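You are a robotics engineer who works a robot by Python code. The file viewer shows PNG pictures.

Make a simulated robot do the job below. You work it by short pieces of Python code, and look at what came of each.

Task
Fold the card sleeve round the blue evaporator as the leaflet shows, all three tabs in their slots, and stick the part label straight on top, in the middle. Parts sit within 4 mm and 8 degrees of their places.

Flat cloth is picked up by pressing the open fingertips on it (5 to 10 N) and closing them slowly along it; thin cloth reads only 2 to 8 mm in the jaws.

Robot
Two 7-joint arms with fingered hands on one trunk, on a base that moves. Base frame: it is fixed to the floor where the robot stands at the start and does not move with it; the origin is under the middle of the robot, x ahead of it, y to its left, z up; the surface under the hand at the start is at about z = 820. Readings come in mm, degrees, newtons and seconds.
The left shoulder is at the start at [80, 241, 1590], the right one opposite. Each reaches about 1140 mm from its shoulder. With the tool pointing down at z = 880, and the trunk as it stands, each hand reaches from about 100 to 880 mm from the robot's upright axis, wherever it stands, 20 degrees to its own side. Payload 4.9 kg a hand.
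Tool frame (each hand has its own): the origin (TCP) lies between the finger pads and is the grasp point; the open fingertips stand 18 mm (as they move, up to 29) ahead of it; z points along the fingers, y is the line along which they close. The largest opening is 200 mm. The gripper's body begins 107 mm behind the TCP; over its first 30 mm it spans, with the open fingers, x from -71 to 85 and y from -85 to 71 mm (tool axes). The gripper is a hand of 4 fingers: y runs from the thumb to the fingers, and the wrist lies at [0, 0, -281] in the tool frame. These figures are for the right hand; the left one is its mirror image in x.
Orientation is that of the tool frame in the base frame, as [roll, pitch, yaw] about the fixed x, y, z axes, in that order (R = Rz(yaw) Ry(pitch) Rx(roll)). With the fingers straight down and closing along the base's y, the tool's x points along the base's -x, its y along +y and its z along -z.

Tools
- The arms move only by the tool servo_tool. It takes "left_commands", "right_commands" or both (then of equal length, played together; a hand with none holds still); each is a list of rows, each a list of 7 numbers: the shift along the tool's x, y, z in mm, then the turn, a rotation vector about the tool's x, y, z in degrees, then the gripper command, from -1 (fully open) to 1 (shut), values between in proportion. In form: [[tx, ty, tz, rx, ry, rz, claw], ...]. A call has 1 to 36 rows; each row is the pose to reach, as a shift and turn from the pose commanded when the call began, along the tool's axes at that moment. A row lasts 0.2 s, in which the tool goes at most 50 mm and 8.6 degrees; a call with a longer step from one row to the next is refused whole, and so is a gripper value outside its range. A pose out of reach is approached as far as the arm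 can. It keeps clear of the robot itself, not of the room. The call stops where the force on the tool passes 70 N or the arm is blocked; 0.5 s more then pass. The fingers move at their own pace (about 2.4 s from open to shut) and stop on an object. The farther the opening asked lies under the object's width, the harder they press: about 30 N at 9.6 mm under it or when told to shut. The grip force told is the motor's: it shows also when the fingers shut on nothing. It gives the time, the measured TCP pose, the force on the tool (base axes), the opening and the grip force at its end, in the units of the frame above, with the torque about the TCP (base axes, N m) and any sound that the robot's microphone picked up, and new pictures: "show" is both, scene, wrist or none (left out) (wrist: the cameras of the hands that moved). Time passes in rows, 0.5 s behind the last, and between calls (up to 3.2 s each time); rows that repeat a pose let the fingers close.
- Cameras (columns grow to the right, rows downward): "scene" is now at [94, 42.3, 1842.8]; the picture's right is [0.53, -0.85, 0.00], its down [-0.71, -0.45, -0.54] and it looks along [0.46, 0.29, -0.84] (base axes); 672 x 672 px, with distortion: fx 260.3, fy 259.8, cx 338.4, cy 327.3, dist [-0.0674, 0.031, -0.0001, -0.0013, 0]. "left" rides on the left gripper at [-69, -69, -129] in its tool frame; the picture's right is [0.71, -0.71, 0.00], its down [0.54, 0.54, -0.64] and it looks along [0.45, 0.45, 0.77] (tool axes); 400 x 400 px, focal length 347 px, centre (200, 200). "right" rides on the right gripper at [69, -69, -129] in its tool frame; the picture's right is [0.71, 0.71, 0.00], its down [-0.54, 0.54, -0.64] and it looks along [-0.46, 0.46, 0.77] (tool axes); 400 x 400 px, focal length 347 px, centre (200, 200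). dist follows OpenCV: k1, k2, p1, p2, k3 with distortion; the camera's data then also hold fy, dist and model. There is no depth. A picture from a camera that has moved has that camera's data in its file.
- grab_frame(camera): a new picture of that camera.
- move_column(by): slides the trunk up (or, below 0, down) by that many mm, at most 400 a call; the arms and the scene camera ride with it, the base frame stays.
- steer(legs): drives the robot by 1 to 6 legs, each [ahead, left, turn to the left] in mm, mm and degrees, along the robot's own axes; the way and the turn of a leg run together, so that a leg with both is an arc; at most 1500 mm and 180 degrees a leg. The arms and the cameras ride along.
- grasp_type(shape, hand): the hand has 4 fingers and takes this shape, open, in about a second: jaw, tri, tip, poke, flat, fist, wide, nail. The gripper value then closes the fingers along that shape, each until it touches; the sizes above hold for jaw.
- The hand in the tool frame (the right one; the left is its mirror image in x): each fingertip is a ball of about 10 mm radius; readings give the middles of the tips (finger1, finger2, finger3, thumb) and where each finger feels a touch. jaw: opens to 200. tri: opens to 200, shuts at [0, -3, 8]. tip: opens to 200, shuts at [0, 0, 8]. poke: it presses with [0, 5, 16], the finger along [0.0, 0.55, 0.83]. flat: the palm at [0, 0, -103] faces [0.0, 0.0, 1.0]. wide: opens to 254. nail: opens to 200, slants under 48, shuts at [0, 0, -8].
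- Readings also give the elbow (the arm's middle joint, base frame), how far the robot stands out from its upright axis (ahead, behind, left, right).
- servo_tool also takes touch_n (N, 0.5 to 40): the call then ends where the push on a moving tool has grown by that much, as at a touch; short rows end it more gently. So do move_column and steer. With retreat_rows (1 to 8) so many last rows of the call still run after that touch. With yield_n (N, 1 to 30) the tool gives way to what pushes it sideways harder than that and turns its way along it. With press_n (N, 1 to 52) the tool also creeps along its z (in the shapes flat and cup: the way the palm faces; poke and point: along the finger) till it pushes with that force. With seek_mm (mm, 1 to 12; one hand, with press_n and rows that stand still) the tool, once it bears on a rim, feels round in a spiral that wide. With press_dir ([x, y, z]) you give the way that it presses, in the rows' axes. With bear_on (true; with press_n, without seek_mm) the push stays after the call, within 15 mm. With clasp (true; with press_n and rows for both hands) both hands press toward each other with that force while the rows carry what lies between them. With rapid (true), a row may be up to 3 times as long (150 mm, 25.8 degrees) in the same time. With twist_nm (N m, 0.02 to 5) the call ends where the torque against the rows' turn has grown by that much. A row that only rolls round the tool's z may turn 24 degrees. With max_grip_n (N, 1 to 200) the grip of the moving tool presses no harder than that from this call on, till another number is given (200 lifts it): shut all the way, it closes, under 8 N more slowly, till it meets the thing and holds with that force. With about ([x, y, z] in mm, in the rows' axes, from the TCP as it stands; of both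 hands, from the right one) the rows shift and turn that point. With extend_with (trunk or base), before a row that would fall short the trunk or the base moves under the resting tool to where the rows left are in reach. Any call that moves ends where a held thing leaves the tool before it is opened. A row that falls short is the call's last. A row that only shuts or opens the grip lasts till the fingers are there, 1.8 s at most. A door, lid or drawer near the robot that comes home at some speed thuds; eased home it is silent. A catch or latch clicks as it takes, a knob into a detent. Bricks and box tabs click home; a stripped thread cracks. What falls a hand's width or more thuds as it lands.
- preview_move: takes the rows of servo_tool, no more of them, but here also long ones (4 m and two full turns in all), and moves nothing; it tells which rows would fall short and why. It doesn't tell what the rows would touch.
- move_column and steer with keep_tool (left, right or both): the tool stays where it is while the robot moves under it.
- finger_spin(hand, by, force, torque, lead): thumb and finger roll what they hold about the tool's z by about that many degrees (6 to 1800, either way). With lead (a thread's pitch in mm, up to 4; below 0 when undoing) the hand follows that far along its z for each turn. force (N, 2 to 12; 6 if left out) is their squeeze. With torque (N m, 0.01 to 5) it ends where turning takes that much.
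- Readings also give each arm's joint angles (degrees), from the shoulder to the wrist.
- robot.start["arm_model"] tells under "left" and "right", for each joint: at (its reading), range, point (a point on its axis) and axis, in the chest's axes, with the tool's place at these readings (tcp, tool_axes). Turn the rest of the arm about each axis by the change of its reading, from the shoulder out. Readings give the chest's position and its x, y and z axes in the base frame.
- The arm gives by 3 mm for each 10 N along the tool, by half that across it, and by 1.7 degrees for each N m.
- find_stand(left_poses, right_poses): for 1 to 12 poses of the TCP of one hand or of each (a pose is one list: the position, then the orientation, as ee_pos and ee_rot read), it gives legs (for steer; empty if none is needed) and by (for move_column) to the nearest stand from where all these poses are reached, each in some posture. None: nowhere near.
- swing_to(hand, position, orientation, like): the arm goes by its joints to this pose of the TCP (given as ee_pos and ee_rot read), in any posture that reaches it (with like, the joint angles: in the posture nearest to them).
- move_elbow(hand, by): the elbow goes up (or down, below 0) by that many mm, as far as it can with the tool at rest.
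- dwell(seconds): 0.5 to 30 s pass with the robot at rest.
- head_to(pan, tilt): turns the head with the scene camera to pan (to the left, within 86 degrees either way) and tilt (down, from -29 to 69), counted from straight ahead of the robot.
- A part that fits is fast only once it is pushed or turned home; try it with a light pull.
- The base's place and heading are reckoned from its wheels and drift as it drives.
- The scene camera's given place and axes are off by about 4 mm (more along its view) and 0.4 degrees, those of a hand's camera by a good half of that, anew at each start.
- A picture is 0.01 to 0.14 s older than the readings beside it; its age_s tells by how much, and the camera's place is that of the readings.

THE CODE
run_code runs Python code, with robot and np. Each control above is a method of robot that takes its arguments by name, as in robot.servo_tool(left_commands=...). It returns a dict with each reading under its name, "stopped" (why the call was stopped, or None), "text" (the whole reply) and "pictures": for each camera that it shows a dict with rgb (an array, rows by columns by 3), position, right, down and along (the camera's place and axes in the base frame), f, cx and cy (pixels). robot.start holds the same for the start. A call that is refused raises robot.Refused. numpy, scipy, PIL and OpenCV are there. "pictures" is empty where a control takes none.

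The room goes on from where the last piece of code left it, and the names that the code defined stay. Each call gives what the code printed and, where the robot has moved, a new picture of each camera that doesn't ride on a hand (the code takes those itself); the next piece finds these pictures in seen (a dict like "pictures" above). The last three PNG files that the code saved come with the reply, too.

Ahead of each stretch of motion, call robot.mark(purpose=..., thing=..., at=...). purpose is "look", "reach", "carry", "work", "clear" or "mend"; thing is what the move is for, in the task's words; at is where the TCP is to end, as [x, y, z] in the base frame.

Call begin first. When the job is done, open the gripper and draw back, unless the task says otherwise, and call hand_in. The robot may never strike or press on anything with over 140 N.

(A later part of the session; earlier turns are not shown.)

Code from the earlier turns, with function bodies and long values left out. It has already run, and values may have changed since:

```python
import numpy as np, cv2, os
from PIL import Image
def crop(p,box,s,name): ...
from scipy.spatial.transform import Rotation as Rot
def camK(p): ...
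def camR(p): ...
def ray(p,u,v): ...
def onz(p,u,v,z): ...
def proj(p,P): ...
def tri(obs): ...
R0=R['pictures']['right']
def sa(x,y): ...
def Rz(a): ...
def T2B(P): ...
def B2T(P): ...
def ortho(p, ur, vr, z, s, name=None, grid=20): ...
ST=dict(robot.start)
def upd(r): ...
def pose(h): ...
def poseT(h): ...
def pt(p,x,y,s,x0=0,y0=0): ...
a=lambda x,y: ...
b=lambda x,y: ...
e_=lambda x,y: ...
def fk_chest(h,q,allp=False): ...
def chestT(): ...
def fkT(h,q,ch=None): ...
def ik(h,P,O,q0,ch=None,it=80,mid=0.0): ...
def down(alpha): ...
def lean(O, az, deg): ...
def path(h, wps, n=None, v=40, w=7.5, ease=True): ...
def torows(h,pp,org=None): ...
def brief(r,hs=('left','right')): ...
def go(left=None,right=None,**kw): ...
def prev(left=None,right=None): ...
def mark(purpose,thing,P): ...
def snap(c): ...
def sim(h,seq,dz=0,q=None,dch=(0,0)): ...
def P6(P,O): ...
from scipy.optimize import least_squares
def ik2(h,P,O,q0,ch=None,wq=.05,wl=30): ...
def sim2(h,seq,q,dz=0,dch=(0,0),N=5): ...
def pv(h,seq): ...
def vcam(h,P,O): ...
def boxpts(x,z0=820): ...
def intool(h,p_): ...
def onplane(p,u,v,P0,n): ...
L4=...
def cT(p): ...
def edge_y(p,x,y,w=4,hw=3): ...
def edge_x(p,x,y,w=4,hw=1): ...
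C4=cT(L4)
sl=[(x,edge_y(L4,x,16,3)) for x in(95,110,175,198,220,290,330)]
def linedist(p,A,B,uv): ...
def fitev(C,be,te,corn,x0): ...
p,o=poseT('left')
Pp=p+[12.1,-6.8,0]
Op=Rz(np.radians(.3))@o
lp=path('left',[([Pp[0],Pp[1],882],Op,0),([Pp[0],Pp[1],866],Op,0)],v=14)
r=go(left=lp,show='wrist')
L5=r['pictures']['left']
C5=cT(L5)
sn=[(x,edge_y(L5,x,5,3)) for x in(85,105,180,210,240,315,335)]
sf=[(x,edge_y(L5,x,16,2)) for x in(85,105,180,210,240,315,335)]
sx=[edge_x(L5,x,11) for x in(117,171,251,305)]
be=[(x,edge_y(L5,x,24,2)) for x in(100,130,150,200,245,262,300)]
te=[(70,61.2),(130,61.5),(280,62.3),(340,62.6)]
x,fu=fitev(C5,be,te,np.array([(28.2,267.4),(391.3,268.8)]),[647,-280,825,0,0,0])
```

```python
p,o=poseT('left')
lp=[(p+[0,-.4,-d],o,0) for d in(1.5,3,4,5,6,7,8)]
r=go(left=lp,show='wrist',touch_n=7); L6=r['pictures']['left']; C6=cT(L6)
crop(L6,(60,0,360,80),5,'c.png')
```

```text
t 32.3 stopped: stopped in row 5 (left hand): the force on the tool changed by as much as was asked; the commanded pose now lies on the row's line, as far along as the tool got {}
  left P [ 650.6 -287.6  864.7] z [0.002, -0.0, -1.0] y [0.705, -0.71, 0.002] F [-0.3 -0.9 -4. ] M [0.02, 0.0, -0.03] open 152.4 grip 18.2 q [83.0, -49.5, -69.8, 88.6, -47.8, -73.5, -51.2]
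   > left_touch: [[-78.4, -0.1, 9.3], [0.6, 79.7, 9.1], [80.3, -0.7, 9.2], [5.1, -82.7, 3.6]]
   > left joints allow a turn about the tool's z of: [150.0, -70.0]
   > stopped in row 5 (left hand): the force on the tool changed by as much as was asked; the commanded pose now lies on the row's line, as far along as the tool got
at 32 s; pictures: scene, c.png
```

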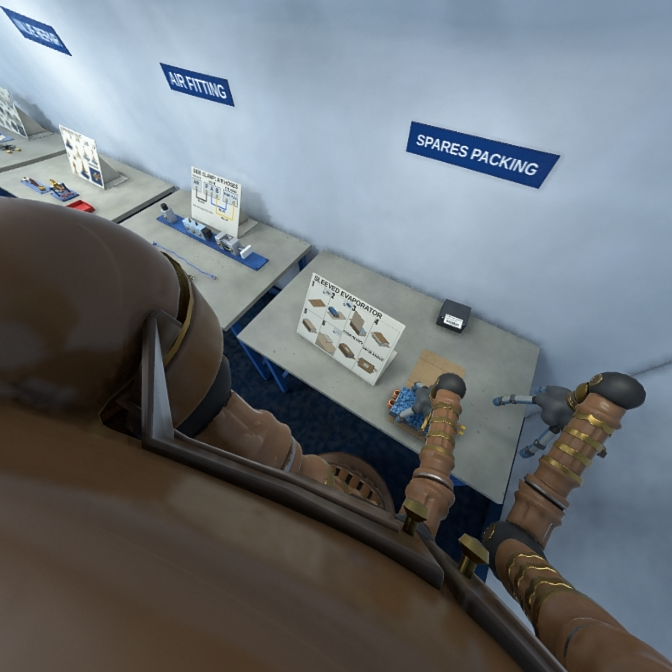

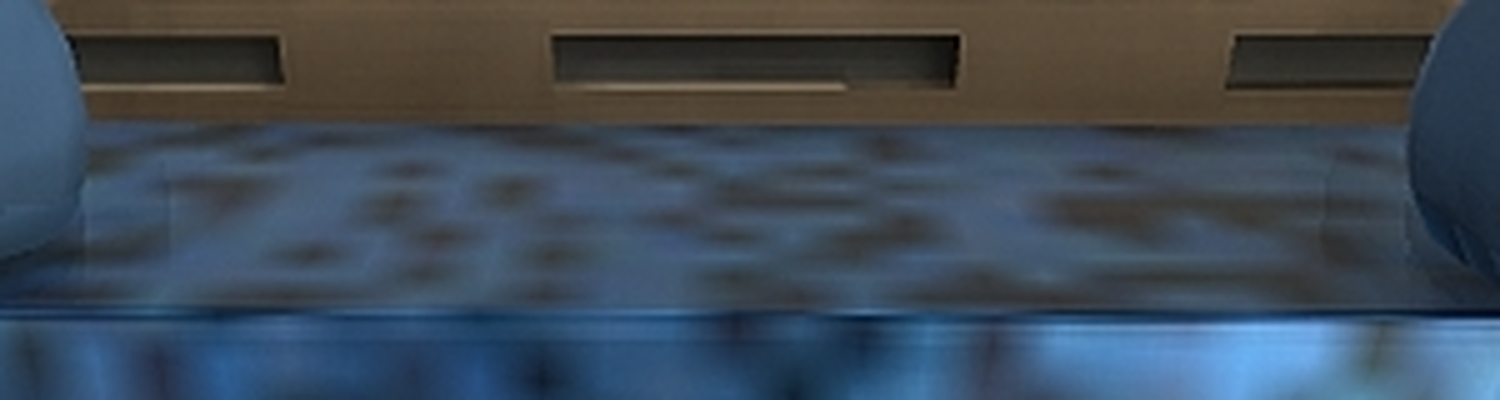

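```python
for tl in(0,8,15,25):
    O=lean(down(90),180,tl); print(tl)
    pv('right',[([850,-420,950],down(120)),([925,-311,880],O),([925,-311,826],O)])
print(B2T(ST['left_elbow']),B2T(ST['right_elbow']),chestT()[0])
```

```text
0
   every row is in reach
8
   every row is in reach
15
   right hand would fall short: row 2, 3 (row 2: the arm is stretched; short by 3.0 mm and 1.0 degrees; the last pose is in reach with the trunk moved by -200.0 mm; with extend_with the robot looks for a place from which the rows are in reach)
25
   right hand would fall short: row 2, 3 (row 2: the arm is stretched; short by 34.0 mm and 9.0 degrees; the last pose is in reach with the trunk moved by -200.0 mm; with extend_with the robot looks for a place from which the rows are in reach)
[ 257.7 -293.  1288.9] [ 367.4 -515.9 1160. ] [ 181.6 -206.  1589. ]
at 32 s; pictures: scene
```

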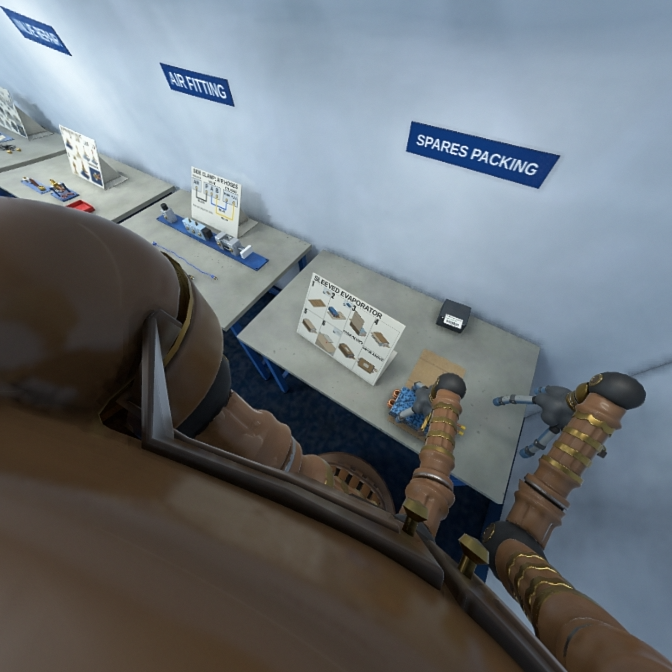

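```python
p,o=poseT('left')
r=go(left=[(p,o,0)]*4,press_n=6,bear_on=True)
mark('reach','card sleeve',[925,-311,826])
r=upd(robot.grasp_type(shape='nail',hand='right')); brief(r); print(ST['right_fingertips'])
R4=snap('right'); crop(R4,(0,0,400,400),2.5,'r.png')
```

```text
t 33.6 stopped: None {}
  left P [ 650.4 -287.2  864.5] z [0.004, -0.001, -1.0] y [0.705, -0.71, 0.003] F [-0.  -1.3  1.3] M [0.05, 0.01, -0.01] open 152.4 grip 18.1 q [83.1, -49.4, -69.7, 88.6, -47.7, -73.5, -51.3]
   > left_touch: [[-78.8, -0.7, 8.6], [-0.1, 79.6, 8.2], [80.8, -1.3, 9.0], [5.5, -82.3, 4.5]]
   > left joints allow a turn about the tool's z of: [150.0, -70.0]
t 34.5 stopped: None {}
  left P [ 650.4 -287.1  864.5] z [0.002, -0.0, -1.0] y [0.705, -0.71, 0.002] F [ 0.4 -1.9  1.8] M [0.06, -0.02, -0.01] open 152.7 grip 18.1 q [83.1, -49.4, -69.8, 88.5, -47.8, -73.5, -51.2]
  right P [ 760.8 -575.2 1008.3] z [-0.003, 0.004, -1.0] y [0.005, 1.0, 0.003] F [ 0.8 -0.4 -1.1] M [-0.02, -0.0, 0.02] open 199.7 grip 0.0 q [42.9, 12.1, -32.0, 104.0, 7.0, -114.3, -97.8]
   > left_touch: [[-79.3, -0.1, 8.7], [-0.4, 80.4, 8.8], [81.0, -1.3, 8.8], [4.6, -83.1, 3.9]]
[[141.1, 0.7, -9.0], [0.2, 109.3, 7.6], [-140.9, 0.0, -9.3], [-0.7, -109.6, 8.0]]
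at 34 s; pictures: scene, r.png
```

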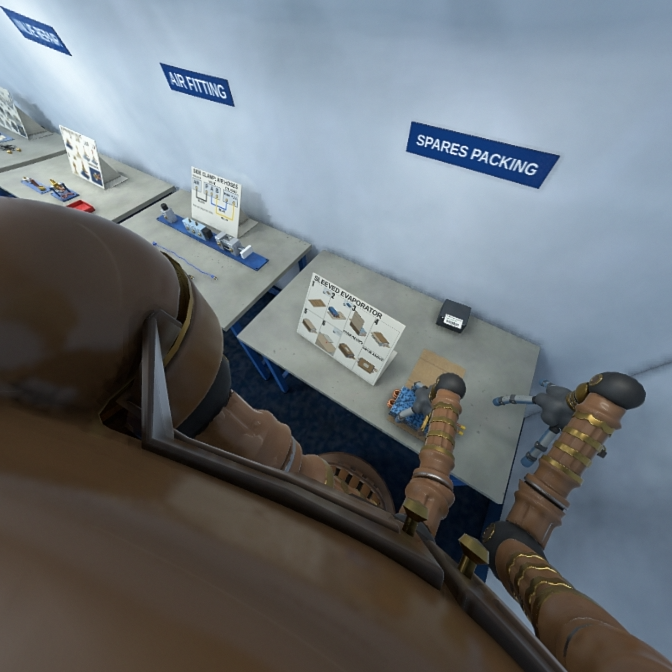

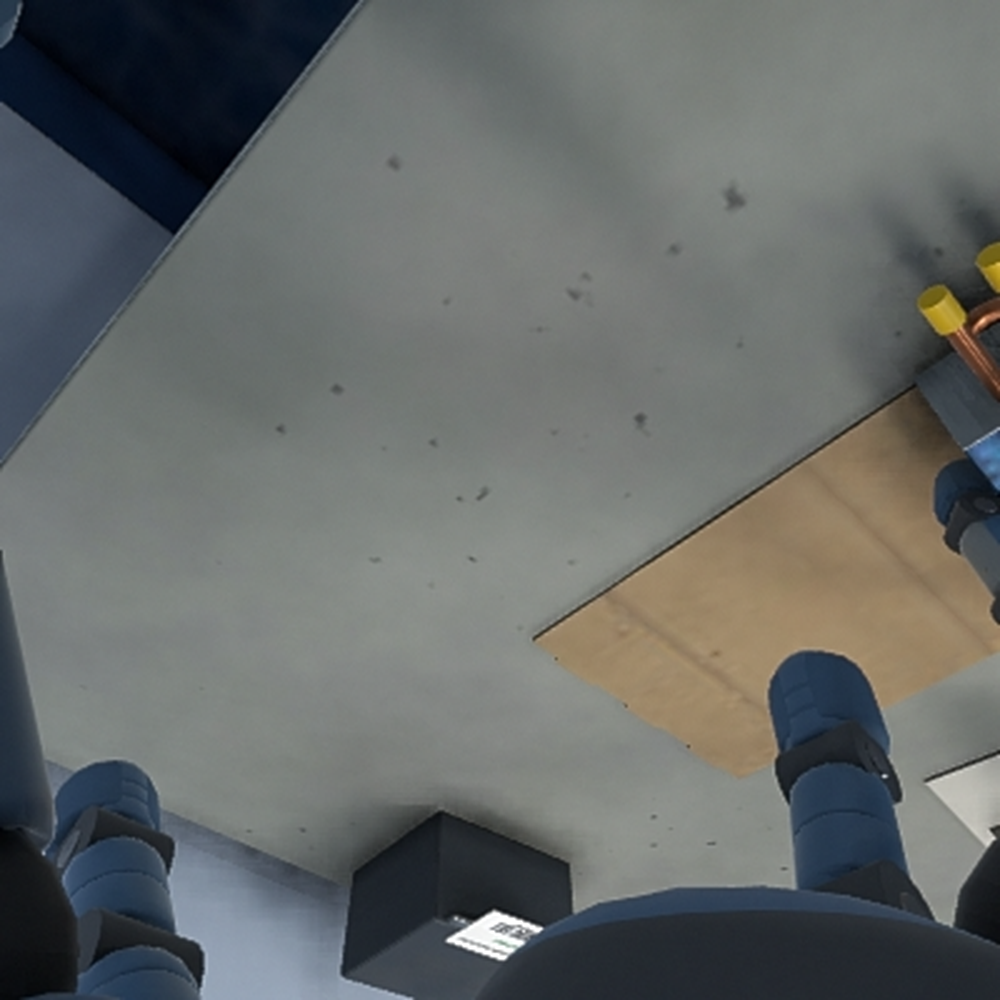

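```python
On=lean(down(90),180,7)
rp=path('right',[([870,-520,960],down(140),-.2),([920,-380,895],lean(down(97),180,5),.6),([925,-311,858],On,.6)],v=36)
r=prev(right=rp)
if 'every row' in r['text']:
    r=go(right=rp,show='wrist'); print(ST['right_fingertips']); brief(r,['left'])
    R5=r['pictures']['right']; crop(R5,(0,0,400,400),3,'r.png')
    L7=snap('left'); crop(L7,(0,200,400,400),3,'l.png')
```

```text
16 rows: every row is in reach
right fingertips at the last pose, as now bent (base frame): [[914.0, 220.0, 866.0], [1069.0, 134.0, 836.0], [1029.0, -38.0, 867.0], [870.0, 46.0, 863.0]]
t 38.2 stopped: None {}
  right P [ 924.4 -310.9  855.7] z [-0.124, -0.002, -0.992] y [0.992, 0.003, -0.124] F [-1.1 -0.1  0.1] M [-0.01, 0.04, -0.02] open 40.4 grip 0.1 q [-4.2, 39.6, -16.8, 38.2, 12.5, -83.6, 14.9]
   > left_touch: [[-79.4, -0.6, 9.1], [0.0, 80.9, 9.0], [81.2, -1.3, 9.3], [5.8, -83.5, 4.5]]
   > right joints allow a turn about the tool's z of: [160.0, -190.0]
[[145.9, -0.1, -13.7], [-0.3, 27.9, -9.8], [-146.7, -0.1, -13.2], [-0.5, -30.8, -8.1]]
t 38.2 stopped: None {}
  left P [ 650.2 -287.2  864.5] z [0.002, -0.0, -1.0] y [0.705, -0.71, 0.002] F [ 0.1  0.2 -1.1] M [0.01, -0.07, 0.01] open 152.7 grip 17.4 q [82.9, -49.5, -69.8, 88.6, -47.9, -73.5, -51.0]
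   > left_touch: [[-79.4, -0.6, 9.1], [0.0, 80.9, 9.0], [81.2, -1.3, 9.3], [5.8, -83.5, 4.5]]
   > right joints allow a turn about the tool's z of: [160.0, -190.0]
at 38 s; pictures: scene, r.png, l.png
```

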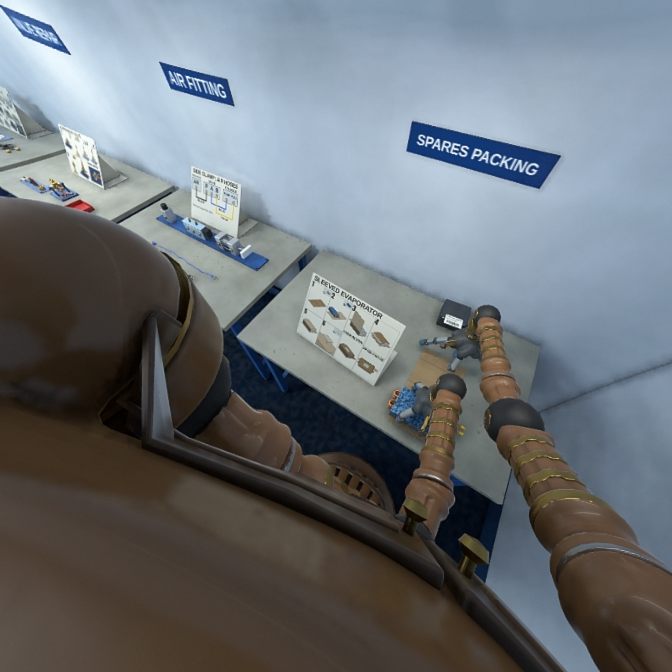

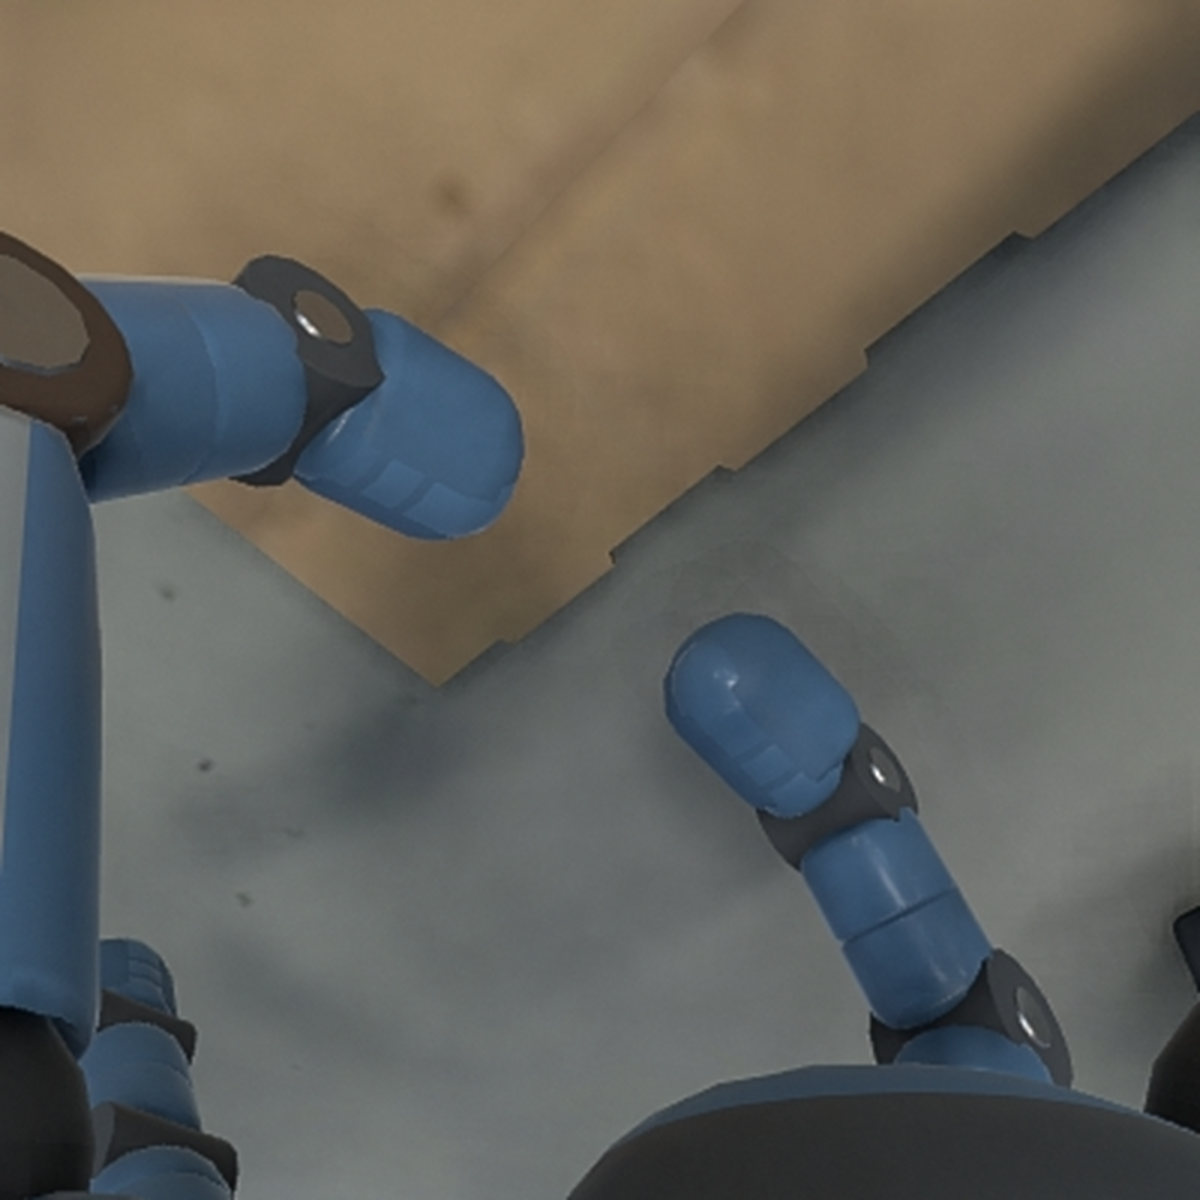

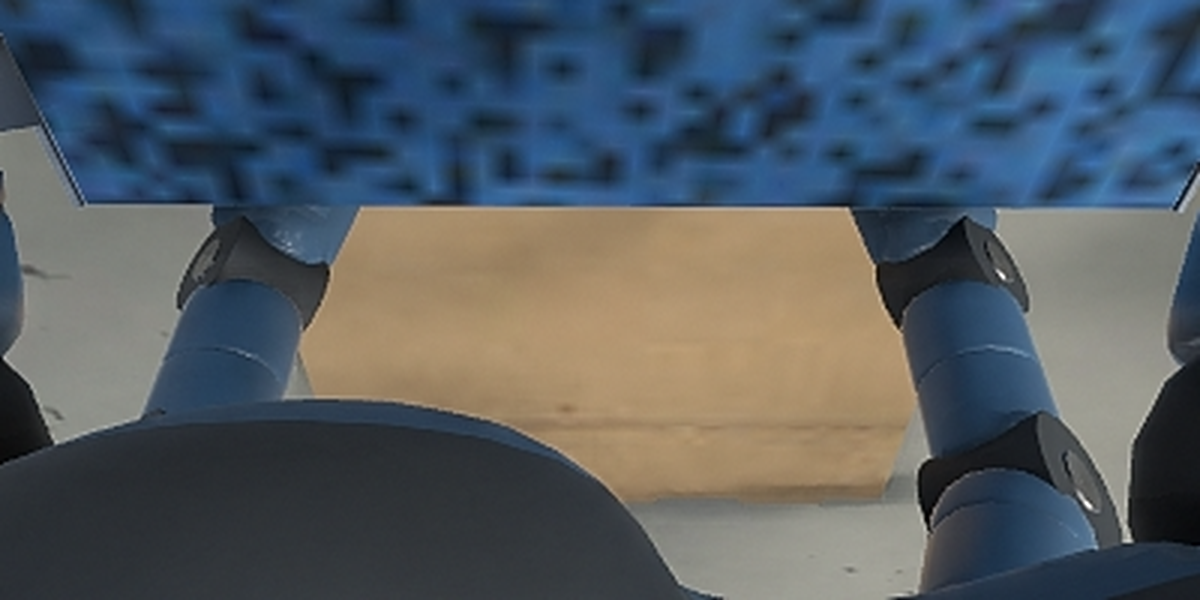

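```python
Rt=intool('right',R5); D5=cT(R5)
print('f2 pins',[onplane(Rt,x/3-.5,y/3-.5,[11,0,0],[1,0,0]) for x,y in[(880,770),(1030,1015)]],'thumb pin',onplane(Rt,325/3-.5,317/3-.5,[11,0,0],[1,0,0]))
print(proj(Rt,ST['right_fingertips'])*3+1.5)
for z in(822,824):
    print(z,[onz(D5,x/3-.5,y/3-.5,z)[:2] for x,y in[(437,687),(500,640),(515,643),(614,566),(609,553),(722,465),(737,469),(868,366),(865,349),(1014,232),(1032,237)]])
X,e=tri([pt(R5,437,687,3),pt(R4,534,640,2.5),pt(R0,79,571,2)]); print(B2T(X),e)
p,o=poseT('right'); print([p+o@t for t in np.array(ST['right_fingertips'])])
crop(R5,(195,175,315,295),9,'r.png')
```

```text
f2 pins [array([ 11. ,  50.9, -20.8]), array([ 11. ,  77.9, -51.6])] thumb pin [ 11.  -56.  -18.6]
[[1849.2 -345.6]
 [ 725.   684.5]
 [ 112.3  980.1]
 [ 443.5  461.3]]
822 [array([ 938.5, -380.2]), array([ 938.9, -360. ]), array([ 941.6, -358.2]), array([ 941.5, -329.1]), array([ 938.7, -327.7]), array([ 938.9, -298.9]), array([ 941.3, -297.4]), array([ 941.2, -268.2]), array([ 938.4, -266.8]), array([ 938.4, -238.5]), array([ 941., -237.])]
824 [array([ 937.7, -378.6]), array([ 938.1, -358.7]), array([ 940.7, -356.8]), array([ 940.7, -328.1]), array([ 937.9, -326.7]), array([ 938.1, -298.2]), array([ 940.5, -296.7]), array([ 940.3, -267.9]), array([ 937.6, -266.5]), array([ 937.7, -238.6]), array([ 940.2, -237. ])]
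[ 935.4 -377.5  824.2] [np.float64(3.2212518253689684), np.float64(1.1583928461869566), np.float64(1.1492245807462003)]
[array([ 925.5, -164.9,  869.1]), array([ 953.3, -311.1,  862. ]), array([ 926.5, -457.5,  869.1]), array([ 894.9, -311.5,  867.5])]
at 38 s; pictures: r.png
```

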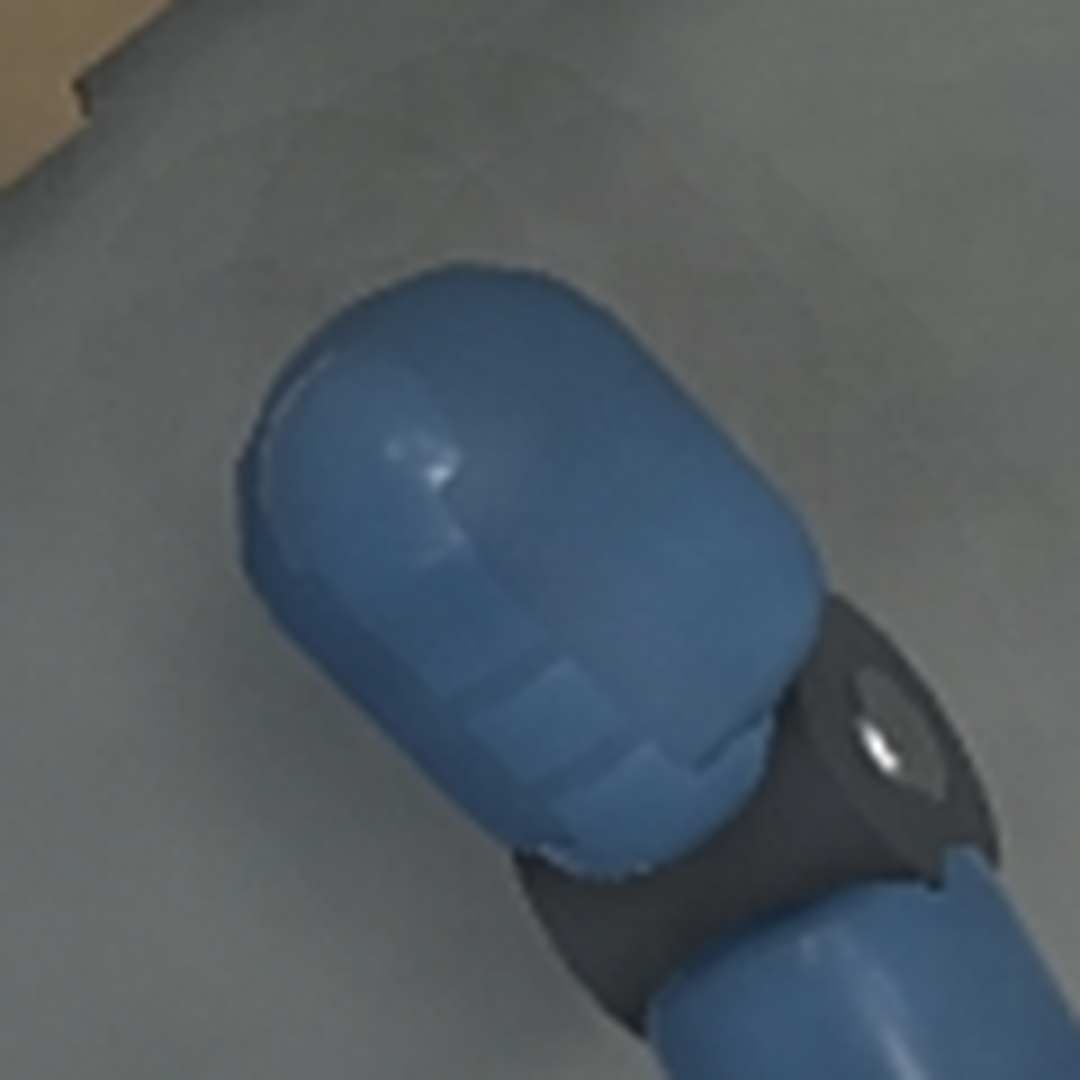

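```python
p,o=poseT('right')
rp=[(p+[0,-1,-d],o,.6) for d in(5,10,15,19,22,24,26,28,29.5,31,32.5,34,35.5)]
r=go(right=rp,show='wrist',touch_n=3); print(ST['right_fingertips'])
def tips(h):
    p,o=poseT(h); return np.array(ST[h+'_fingertips'])@o.T+p
def touches(r,h):
    p,o=poseT(h); t=r.get(h+'_touch'); 
    if t is None: return None
    return [(None if (q is None or len(q)!=3) else (np.array(q),o@np.array(q)+p)) for q in t]
print(tips('right'),touches(r,'right'))
R6=r['pictures']['right']; crop(R6,(100,80,340,320),5,'r.png')
```

```text
t 41.3 stopped: stopped in row 13 (right hand): the force on the tool changed by as much as was asked; the commanded pose now lies on the row's line, as far along as the tool got {}
  right P [ 926.5 -310.7  823.8] z [-0.12, -0.001, -0.993] y [0.993, 0.007, -0.12] F [-0.3 -0.2  2.2] M [-0.02, -0.06, -0.01] open 40.3 grip 0.1 q [-6.5, 44.8, -16.0, 23.4, 13.7, -74.1, 13.1]
   > left_touch: [[-79.3, -0.7, 9.2], [0.7, 80.5, 9.1], [80.5, -1.0, 9.4], [4.7, -83.0, 2.8]]
   > right_touch: [-, [0.0, 30.3, 1.0], -, -]
   > right joints allow a turn about the tool's z of: [160.0, -190.0]
   > stopped in row 13 (right hand): the force on the tool changed by as much as was asked; the commanded pose now lies on the row's line, as far along as the tool got
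[[144.1, 0.3, -11.0], [-0.2, 28.0, -8.7], [-143.9, 0.6, -10.3], [0.0, -30.2, -8.2]]
[[ 927.1 -166.6  834.7]
 [ 955.3 -310.7  829.1]
 [ 929.3 -454.6  834. ]
 [ 897.5 -310.9  835.6]] [None, (array([ 0. , 30.3,  1. ]), array([ 956.4, -310.5,  819.2])), None, None]
at 41 s; pictures: scene, r.png
```

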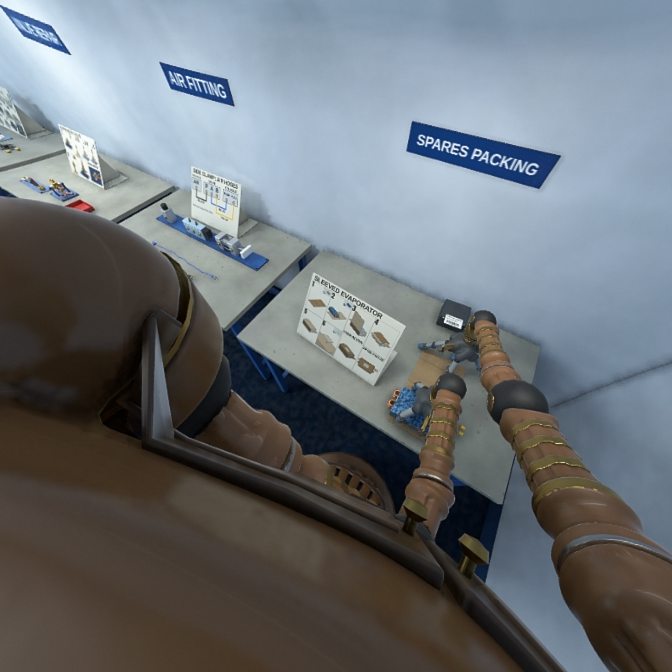

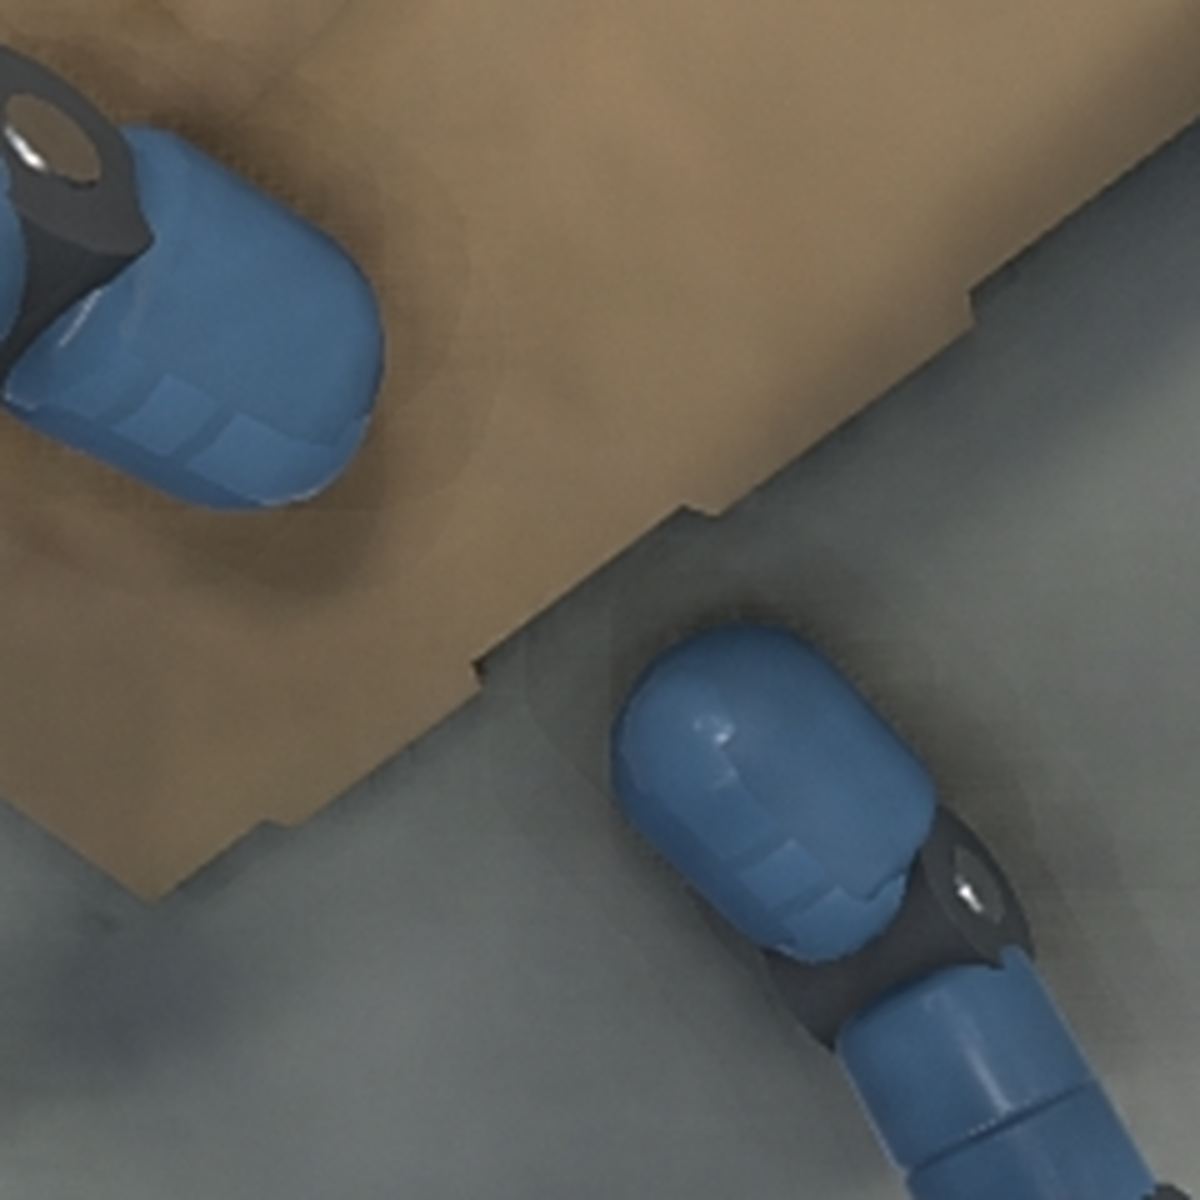

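```python
F2=np.array([-0.2,28.0,-9.0])
p,o=poseT('right'); c0=p+o@F2; print(c0)
On=lean(down(90),180,4.6)
def at_tip(c,O,t=F2): return np.array(c,float)-O@t
rp=[(at_tip([953.5,-311.5,c0[2]+.3],lean(down(90),180,5.8)),lean(down(90),180,5.8),.6)]+[(at_tip([u,-312,c0[2]+.3],On),On,.6) for u in(952,950.5,949.5,948.5,947.5,946.5,945.5,944.5,943.5)]
mark('work','card sleeve',rp[-1][0])
r=go(right=rp,show='wrist',touch_n=4.5); print(ST['right_fingertips'])
print(tips('right'),touches(r,'right')); brief(r,['left'])
R7=r['pictures']['right']; crop(R7,(100,80,340,320),5,'r.png')
```

```text
[ 955.3 -310.7  829.4]
t 43.8 stopped: None {}
  right P [ 914.2 -312.8  823.5] z [-0.082, 0.002, -0.997] y [0.997, -0.009, -0.082] F [-0.5 -0.2  0.3] M [0.03, 0.01, 0.02] open 39.8 grip 0.0 q [-3.9, 36.6, -16.8, 39.1, 11.5, -79.1, 15.5]
   > left_touch: [[-79.5, 0.0, 9.5], [0.4, 80.3, 8.3], [80.7, -1.6, 8.9], [4.8, -82.9, 3.2]]
   > right joints allow a turn about the tool's z of: [90.0, -200.0]
[[144.1, 0.3, -11.0], [0.6, 28.8, -7.5], [-143.9, 0.6, -10.3], [0.0, -30.2, -8.2]]
[[ 916.6 -168.7  834.7]
 [ 943.5 -312.5  828.6]
 [ 914.3 -456.7  833.5]
 [ 884.7 -312.5  834.1]] None
t 43.8 stopped: None {}
  left P [ 650.3 -287.3  864.5] z [0.002, -0.0, -1.0] y [0.705, -0.71, 0.002] F [-0.5 -0.8  2.8] M [0.09, 0.03, -0.01] open 152.9 grip 18.2 q [82.9, -49.4, -69.8, 88.5, -47.9, -73.5, -51.0]
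   > left_touch: [[-79.5, 0.0, 9.5], [0.4, 80.3, 8.3], [80.7, -1.6, 8.9], [4.8, -82.9, 3.2]]
   > right joints allow a turn about the tool's z of: [90.0, -200.0]
at 44 s; pictures: scene, r.png
```

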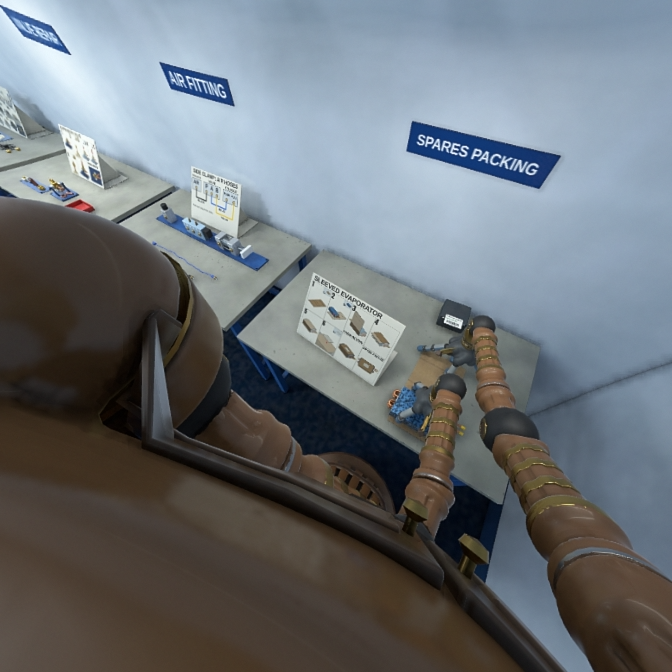

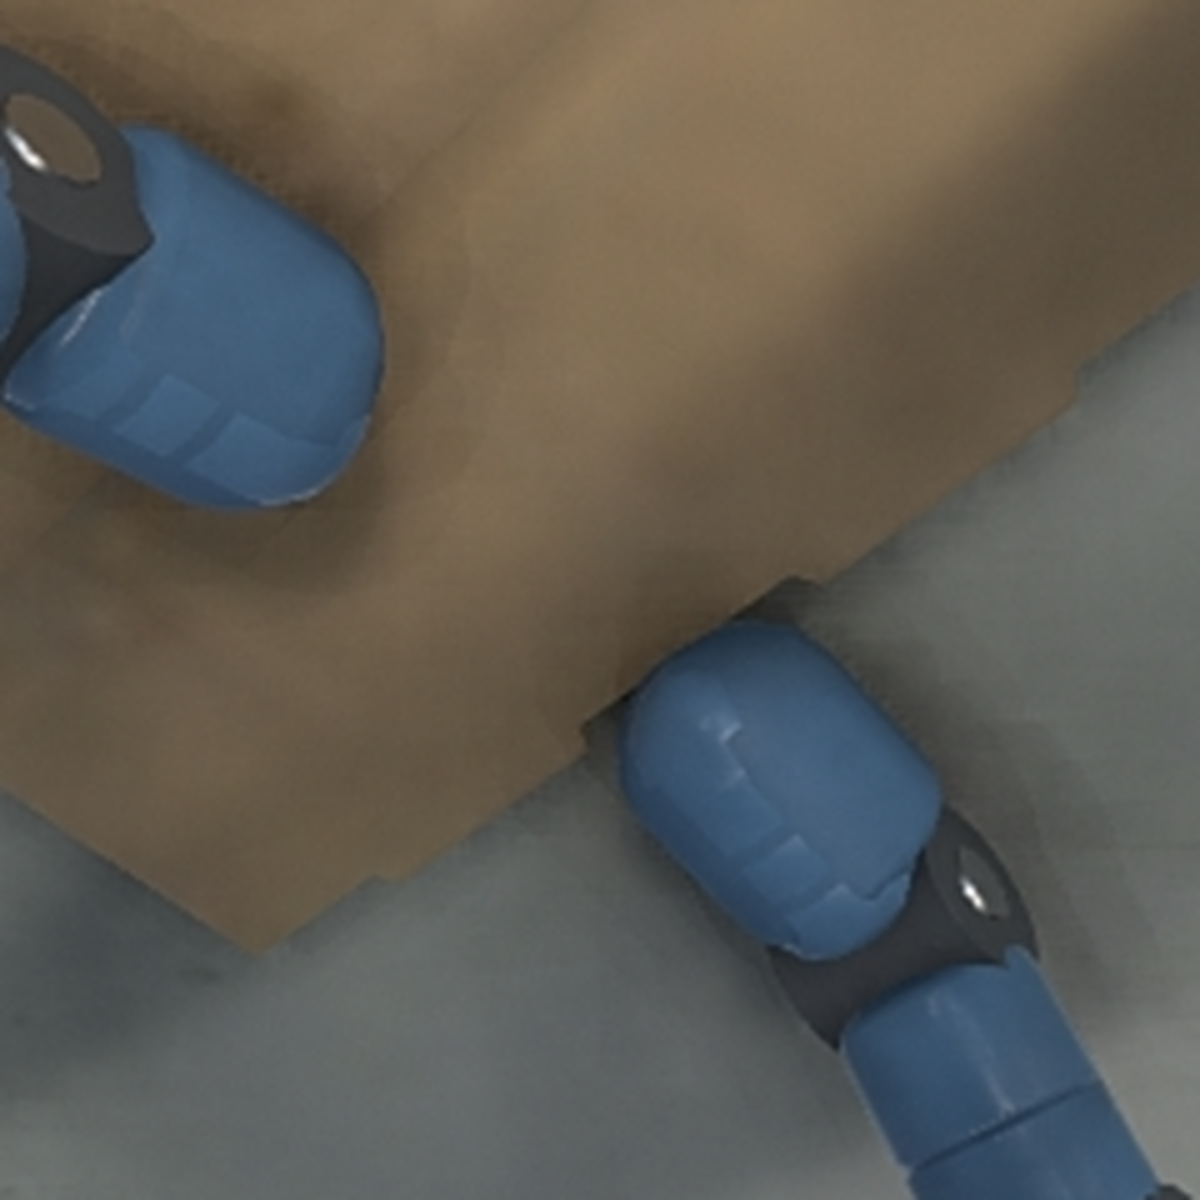

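```python
def cp(x,y,s=5,x0=100,y0=80): return (x0+x/s-.5,y0+y/s-.5)
D6=cT(R6);D7=cT(R7)
for z in(822,823.5):
    print(z,[onz(D6,*cp(x,y),z)[:2] for x,y in[(152,902),(470,663),(684,505),(968,292),(973,325)]])
    print(z,[onz(D7,*cp(x,y),z)[:2] for x,y in[(258,953),(580,726),(793,577),(1076,370),(1080,402)]])
for (a_,b_),(c_,d_) in zip([(437,687),(609,553),(722,465),(865,349)],[(152,902),(470,663),(684,505),(968,292)]):
    print(tri([(D5,a_/3-.5,b_/3-.5),(D6,*cp(c_,d_))]))
L8=snap('left'); crop(L8,(60,0,360,80),4,'c.png'); crop(L8,(100,300,330,400),5,'l.png')
print(np.abs(L8['rgb'][:30,80:340].astype(int)-L7['rgb'][:30,80:340]).mean())
```

```text
822 [array([ 937.1, -378.4]), array([ 936.8, -326.9]), array([ 936.9, -298.8]), array([ 936.7, -267.1]), array([ 939.5, -268.6])]
822 [array([ 939.1, -382. ]), array([ 939.5, -329.4]), array([ 939.8, -300.9]), array([ 939.3, -268.2]), array([ 942.3, -269.8])]
823.5 [array([ 936.4, -376.9]), array([ 936.1, -325.9]), array([ 936.2, -298.2]), array([ 936. , -266.9]), array([ 938.7, -268.3])]
823.5 [array([ 938.2, -380.6]), array([ 938.5, -328.5]), array([ 938.8, -300.3]), array([ 938.4, -267.9]), array([ 941.4, -269.5])]
(array([ 942.8, -389.7,  810.5]), [np.float64(0.39963801754619027), np.float64(0.4387970390831611)])
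(array([ 943.7, -335. ,  808.2]), [np.float64(0.8940831187945062), np.float64(1.0130630157887883)])
(array([ 944.2, -304.3,  807.4]), [np.float64(1.1577762826897755), np.float64(1.3292729886849541)])
(array([ 945.8, -270.1,  802.8]), [np.float64(0.8606649409856101), np.float64(0.996183820420351)])
4.733931623931624
at 44 s; pictures: c.png, l.png
```

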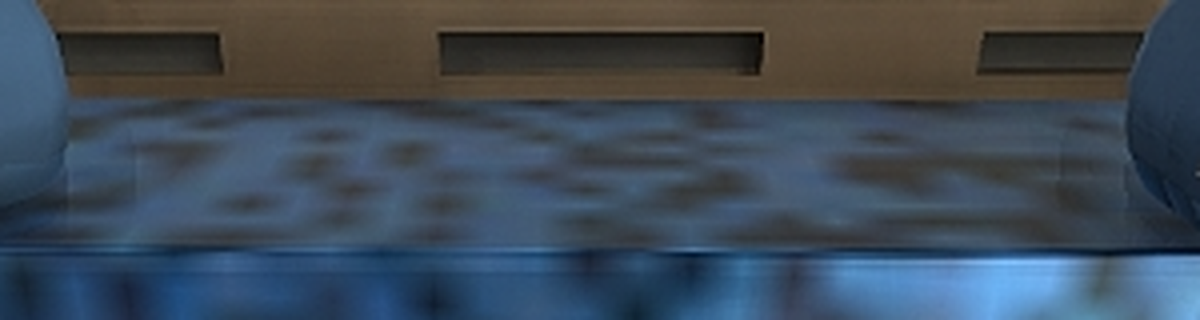

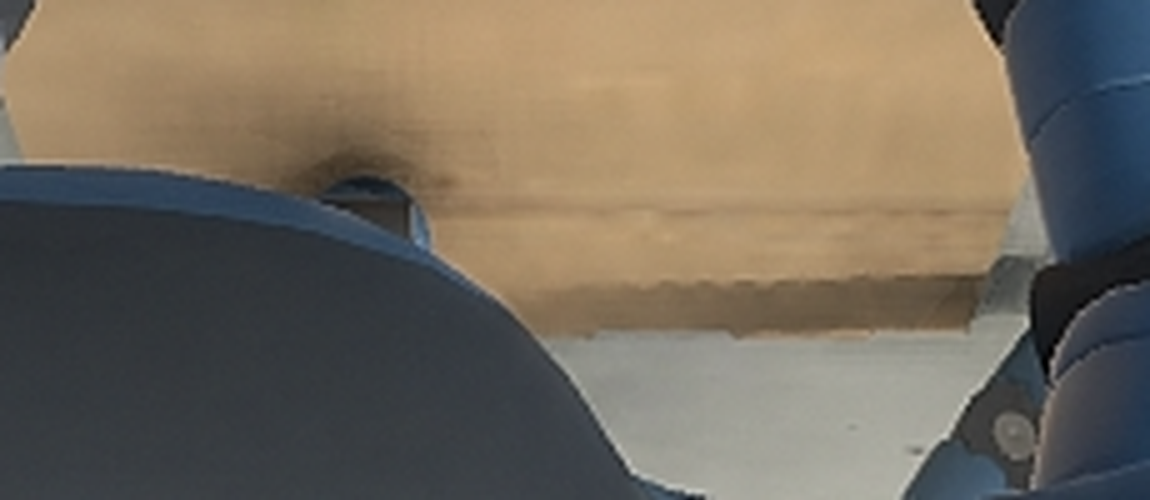

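```python
ims=[]
for P_ in(R5,R6,R7):
    im,raw=ortho(P_,(860,1010),(-480,-220),820,3,None,20); ims.append(np.clip((im.astype(float)-30)*2,0,255).astype('u1'))
Image.fromarray(np.vstack(ims)).save('a.png')
A=Image.fromarray(np.vstack([L7['rgb'][335:380,200:310],L8['rgb'][335:380,200:310]])); A.resize((1100,900),Image.LANCZOS).save('b.png')
print(R5['age_s'],R6['age_s'],R7['age_s'])
```

```text
0.044 0.041 0.034
at 44 s; pictures: a.png, b.png
```

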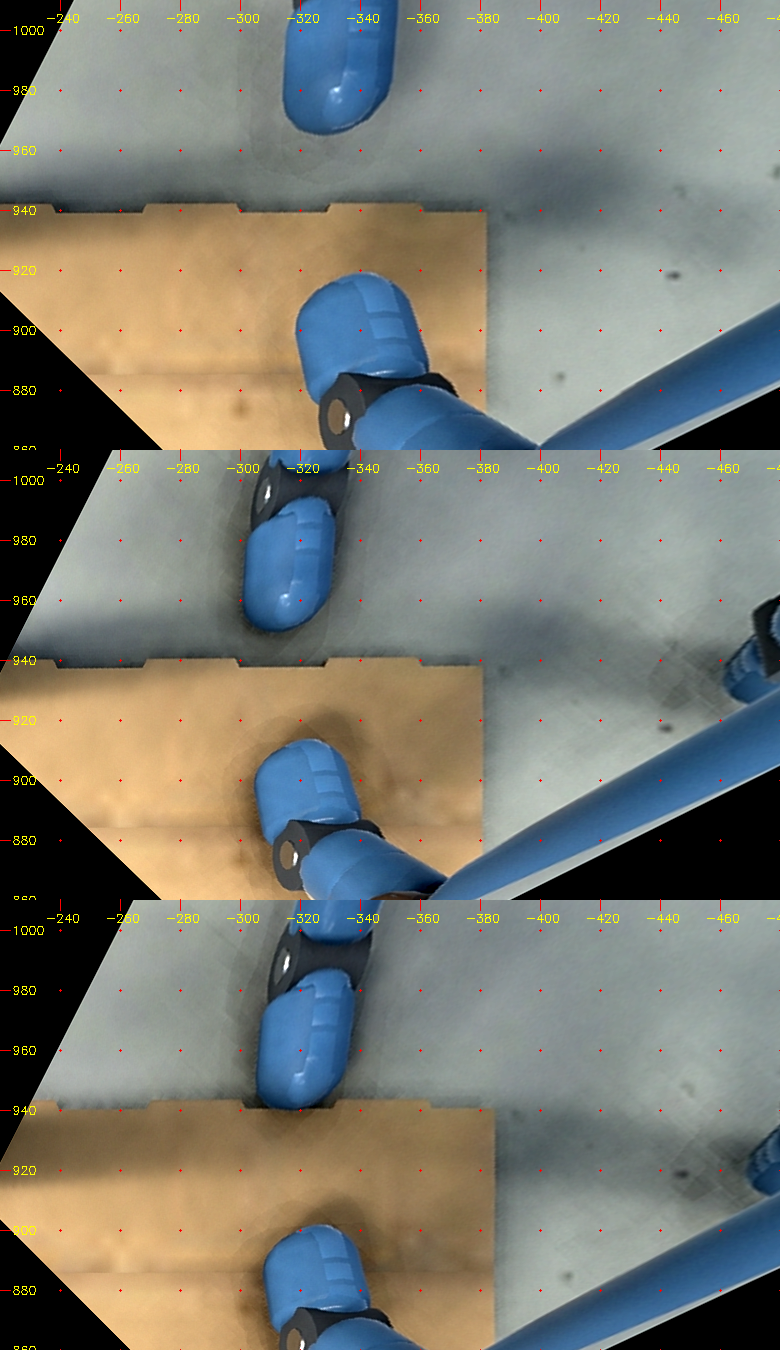

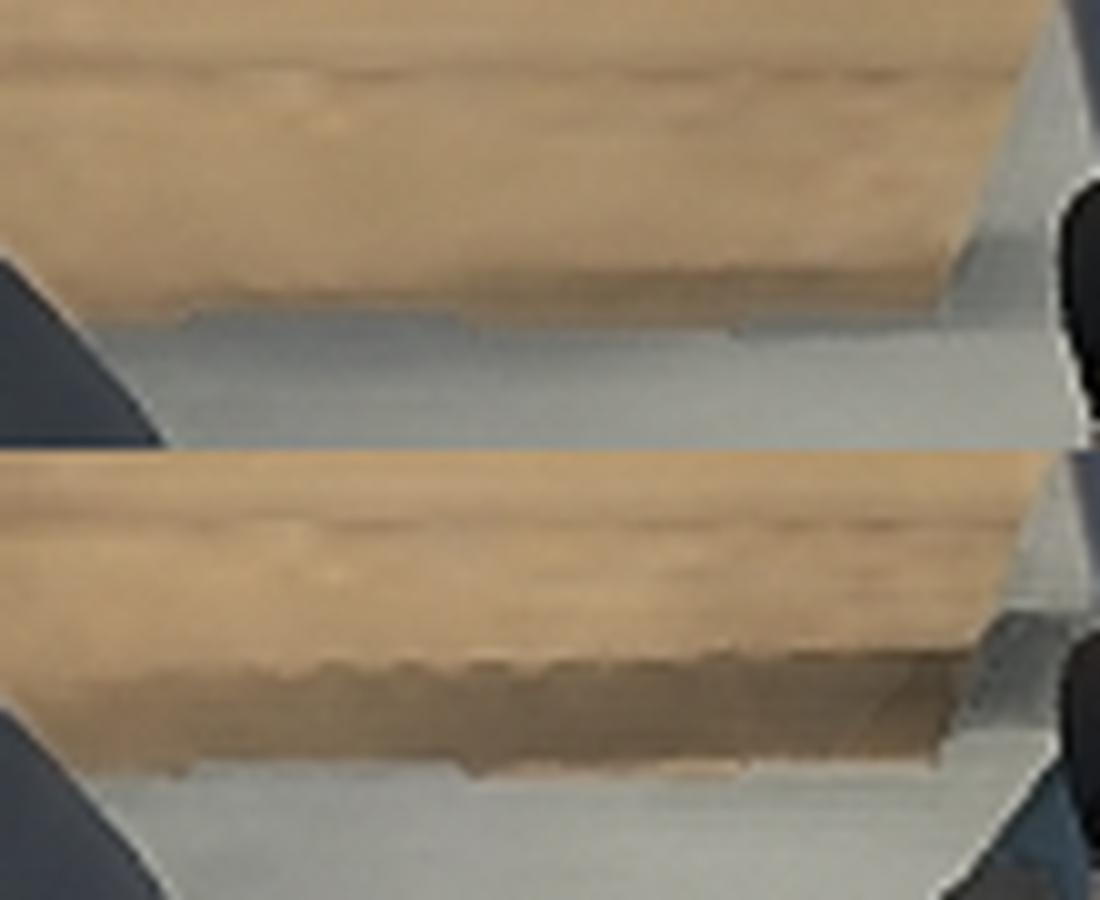

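```python
p,o=poseT('right')
rp=[(p+[-d,0,-.3],o,.6) for d in(.8,1.6,2.4,3.2,4,4.8,5.6)]
r=go(right=rp,show='wrist',touch_n=3.5); print(ST['right_fingertips'])
print(tips('right'),touches(r,'right')); brief(r,['left'])
R8=r['pictures']['right']; crop(R8,(100,80,340,320),5,'r.png')
L9=snap('left')
A=Image.fromarray(np.vstack([L8['rgb'][335:380,200:310],L9['rgb'][335:380,200:310],L8['rgb'][0:30,150:260],L9['rgb'][0:30,150:260]])); A.resize((880,1200),Image.LANCZOS).save('b.png')
```

```text
t 45.8 stopped: stopped in row 7 (right hand): the force on the tool changed by as much as was asked; the commanded pose now lies on the row's line, as far along as the tool got {}
  right P [ 910.8 -312.9  823.8] z [-0.08, 0.001, -0.997] y [0.997, -0.007, -0.08] F [2.1 0.2 0.3] M [-0.01, -0.01, 0.01] open 40.6 grip 0.0 q [-3.6, 35.8, -16.9, 40.7, 11.3, -79.8, 15.6]
   > left_touch: [[-79.3, 0.7, 9.2], [0.7, 79.8, 9.2], [81.4, -1.1, 10.0], [4.6, -84.0, 3.0]]
   > right_touch: [-, [-2.6, 25.5, 1.4], -, -]
   > right joints allow a turn about the tool's z of: [80.0, -200.0]
   > stopped in row 7 (right hand): the force on the tool changed by as much as was asked; the commanded pose now lies on the row's line, as far along as the tool got
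[[144.1, 0.3, -11.0], [-0.5, 31.1, -6.0], [-143.9, 0.6, -10.3], [0.0, -30.2, -8.2]]
[[ 913.  -168.9  834.7]
 [ 942.3 -313.7  827.3]
 [ 911.2 -456.8  834. ]
 [ 881.4 -312.7  834.4]] [None, (array([-2.6, 25.5,  1.4]), array([ 936.1, -315.7,  820.4])), None, None]
t 45.8 stopped: stopped in row 7 (right hand): the force on the tool changed by as much as was asked; the commanded pose now lies on the row's line, as far along as the tool got {}
  left P [ 650.4 -287.3  864.6] z [0.002, -0.0, -1.0] y [0.705, -0.71, 0.002] F [-1.8  0.6 -0.4] M [0.1, 0.0, -0.06] open 153.0 grip 18.1 q [82.8, -49.5, -69.8, 88.6, -47.8, -73.6, -51.0]
   > left_touch: [[-79.3, 0.7, 9.2], [0.7, 79.8, 9.2], [81.4, -1.1, 10.0], [4.6, -84.0, 3.0]]
   > right_touch: [-, [-2.6, 25.5, 1.4], -, -]
   > right joints allow a turn about the tool's z of: [80.0, -200.0]
   > stopped in row 7 (right hand): the force on the tool changed by as much as was asked; the commanded pose now lies on the row's line, as far along as the tool got
at 46 s; pictures: scene, r.png, b.png
```

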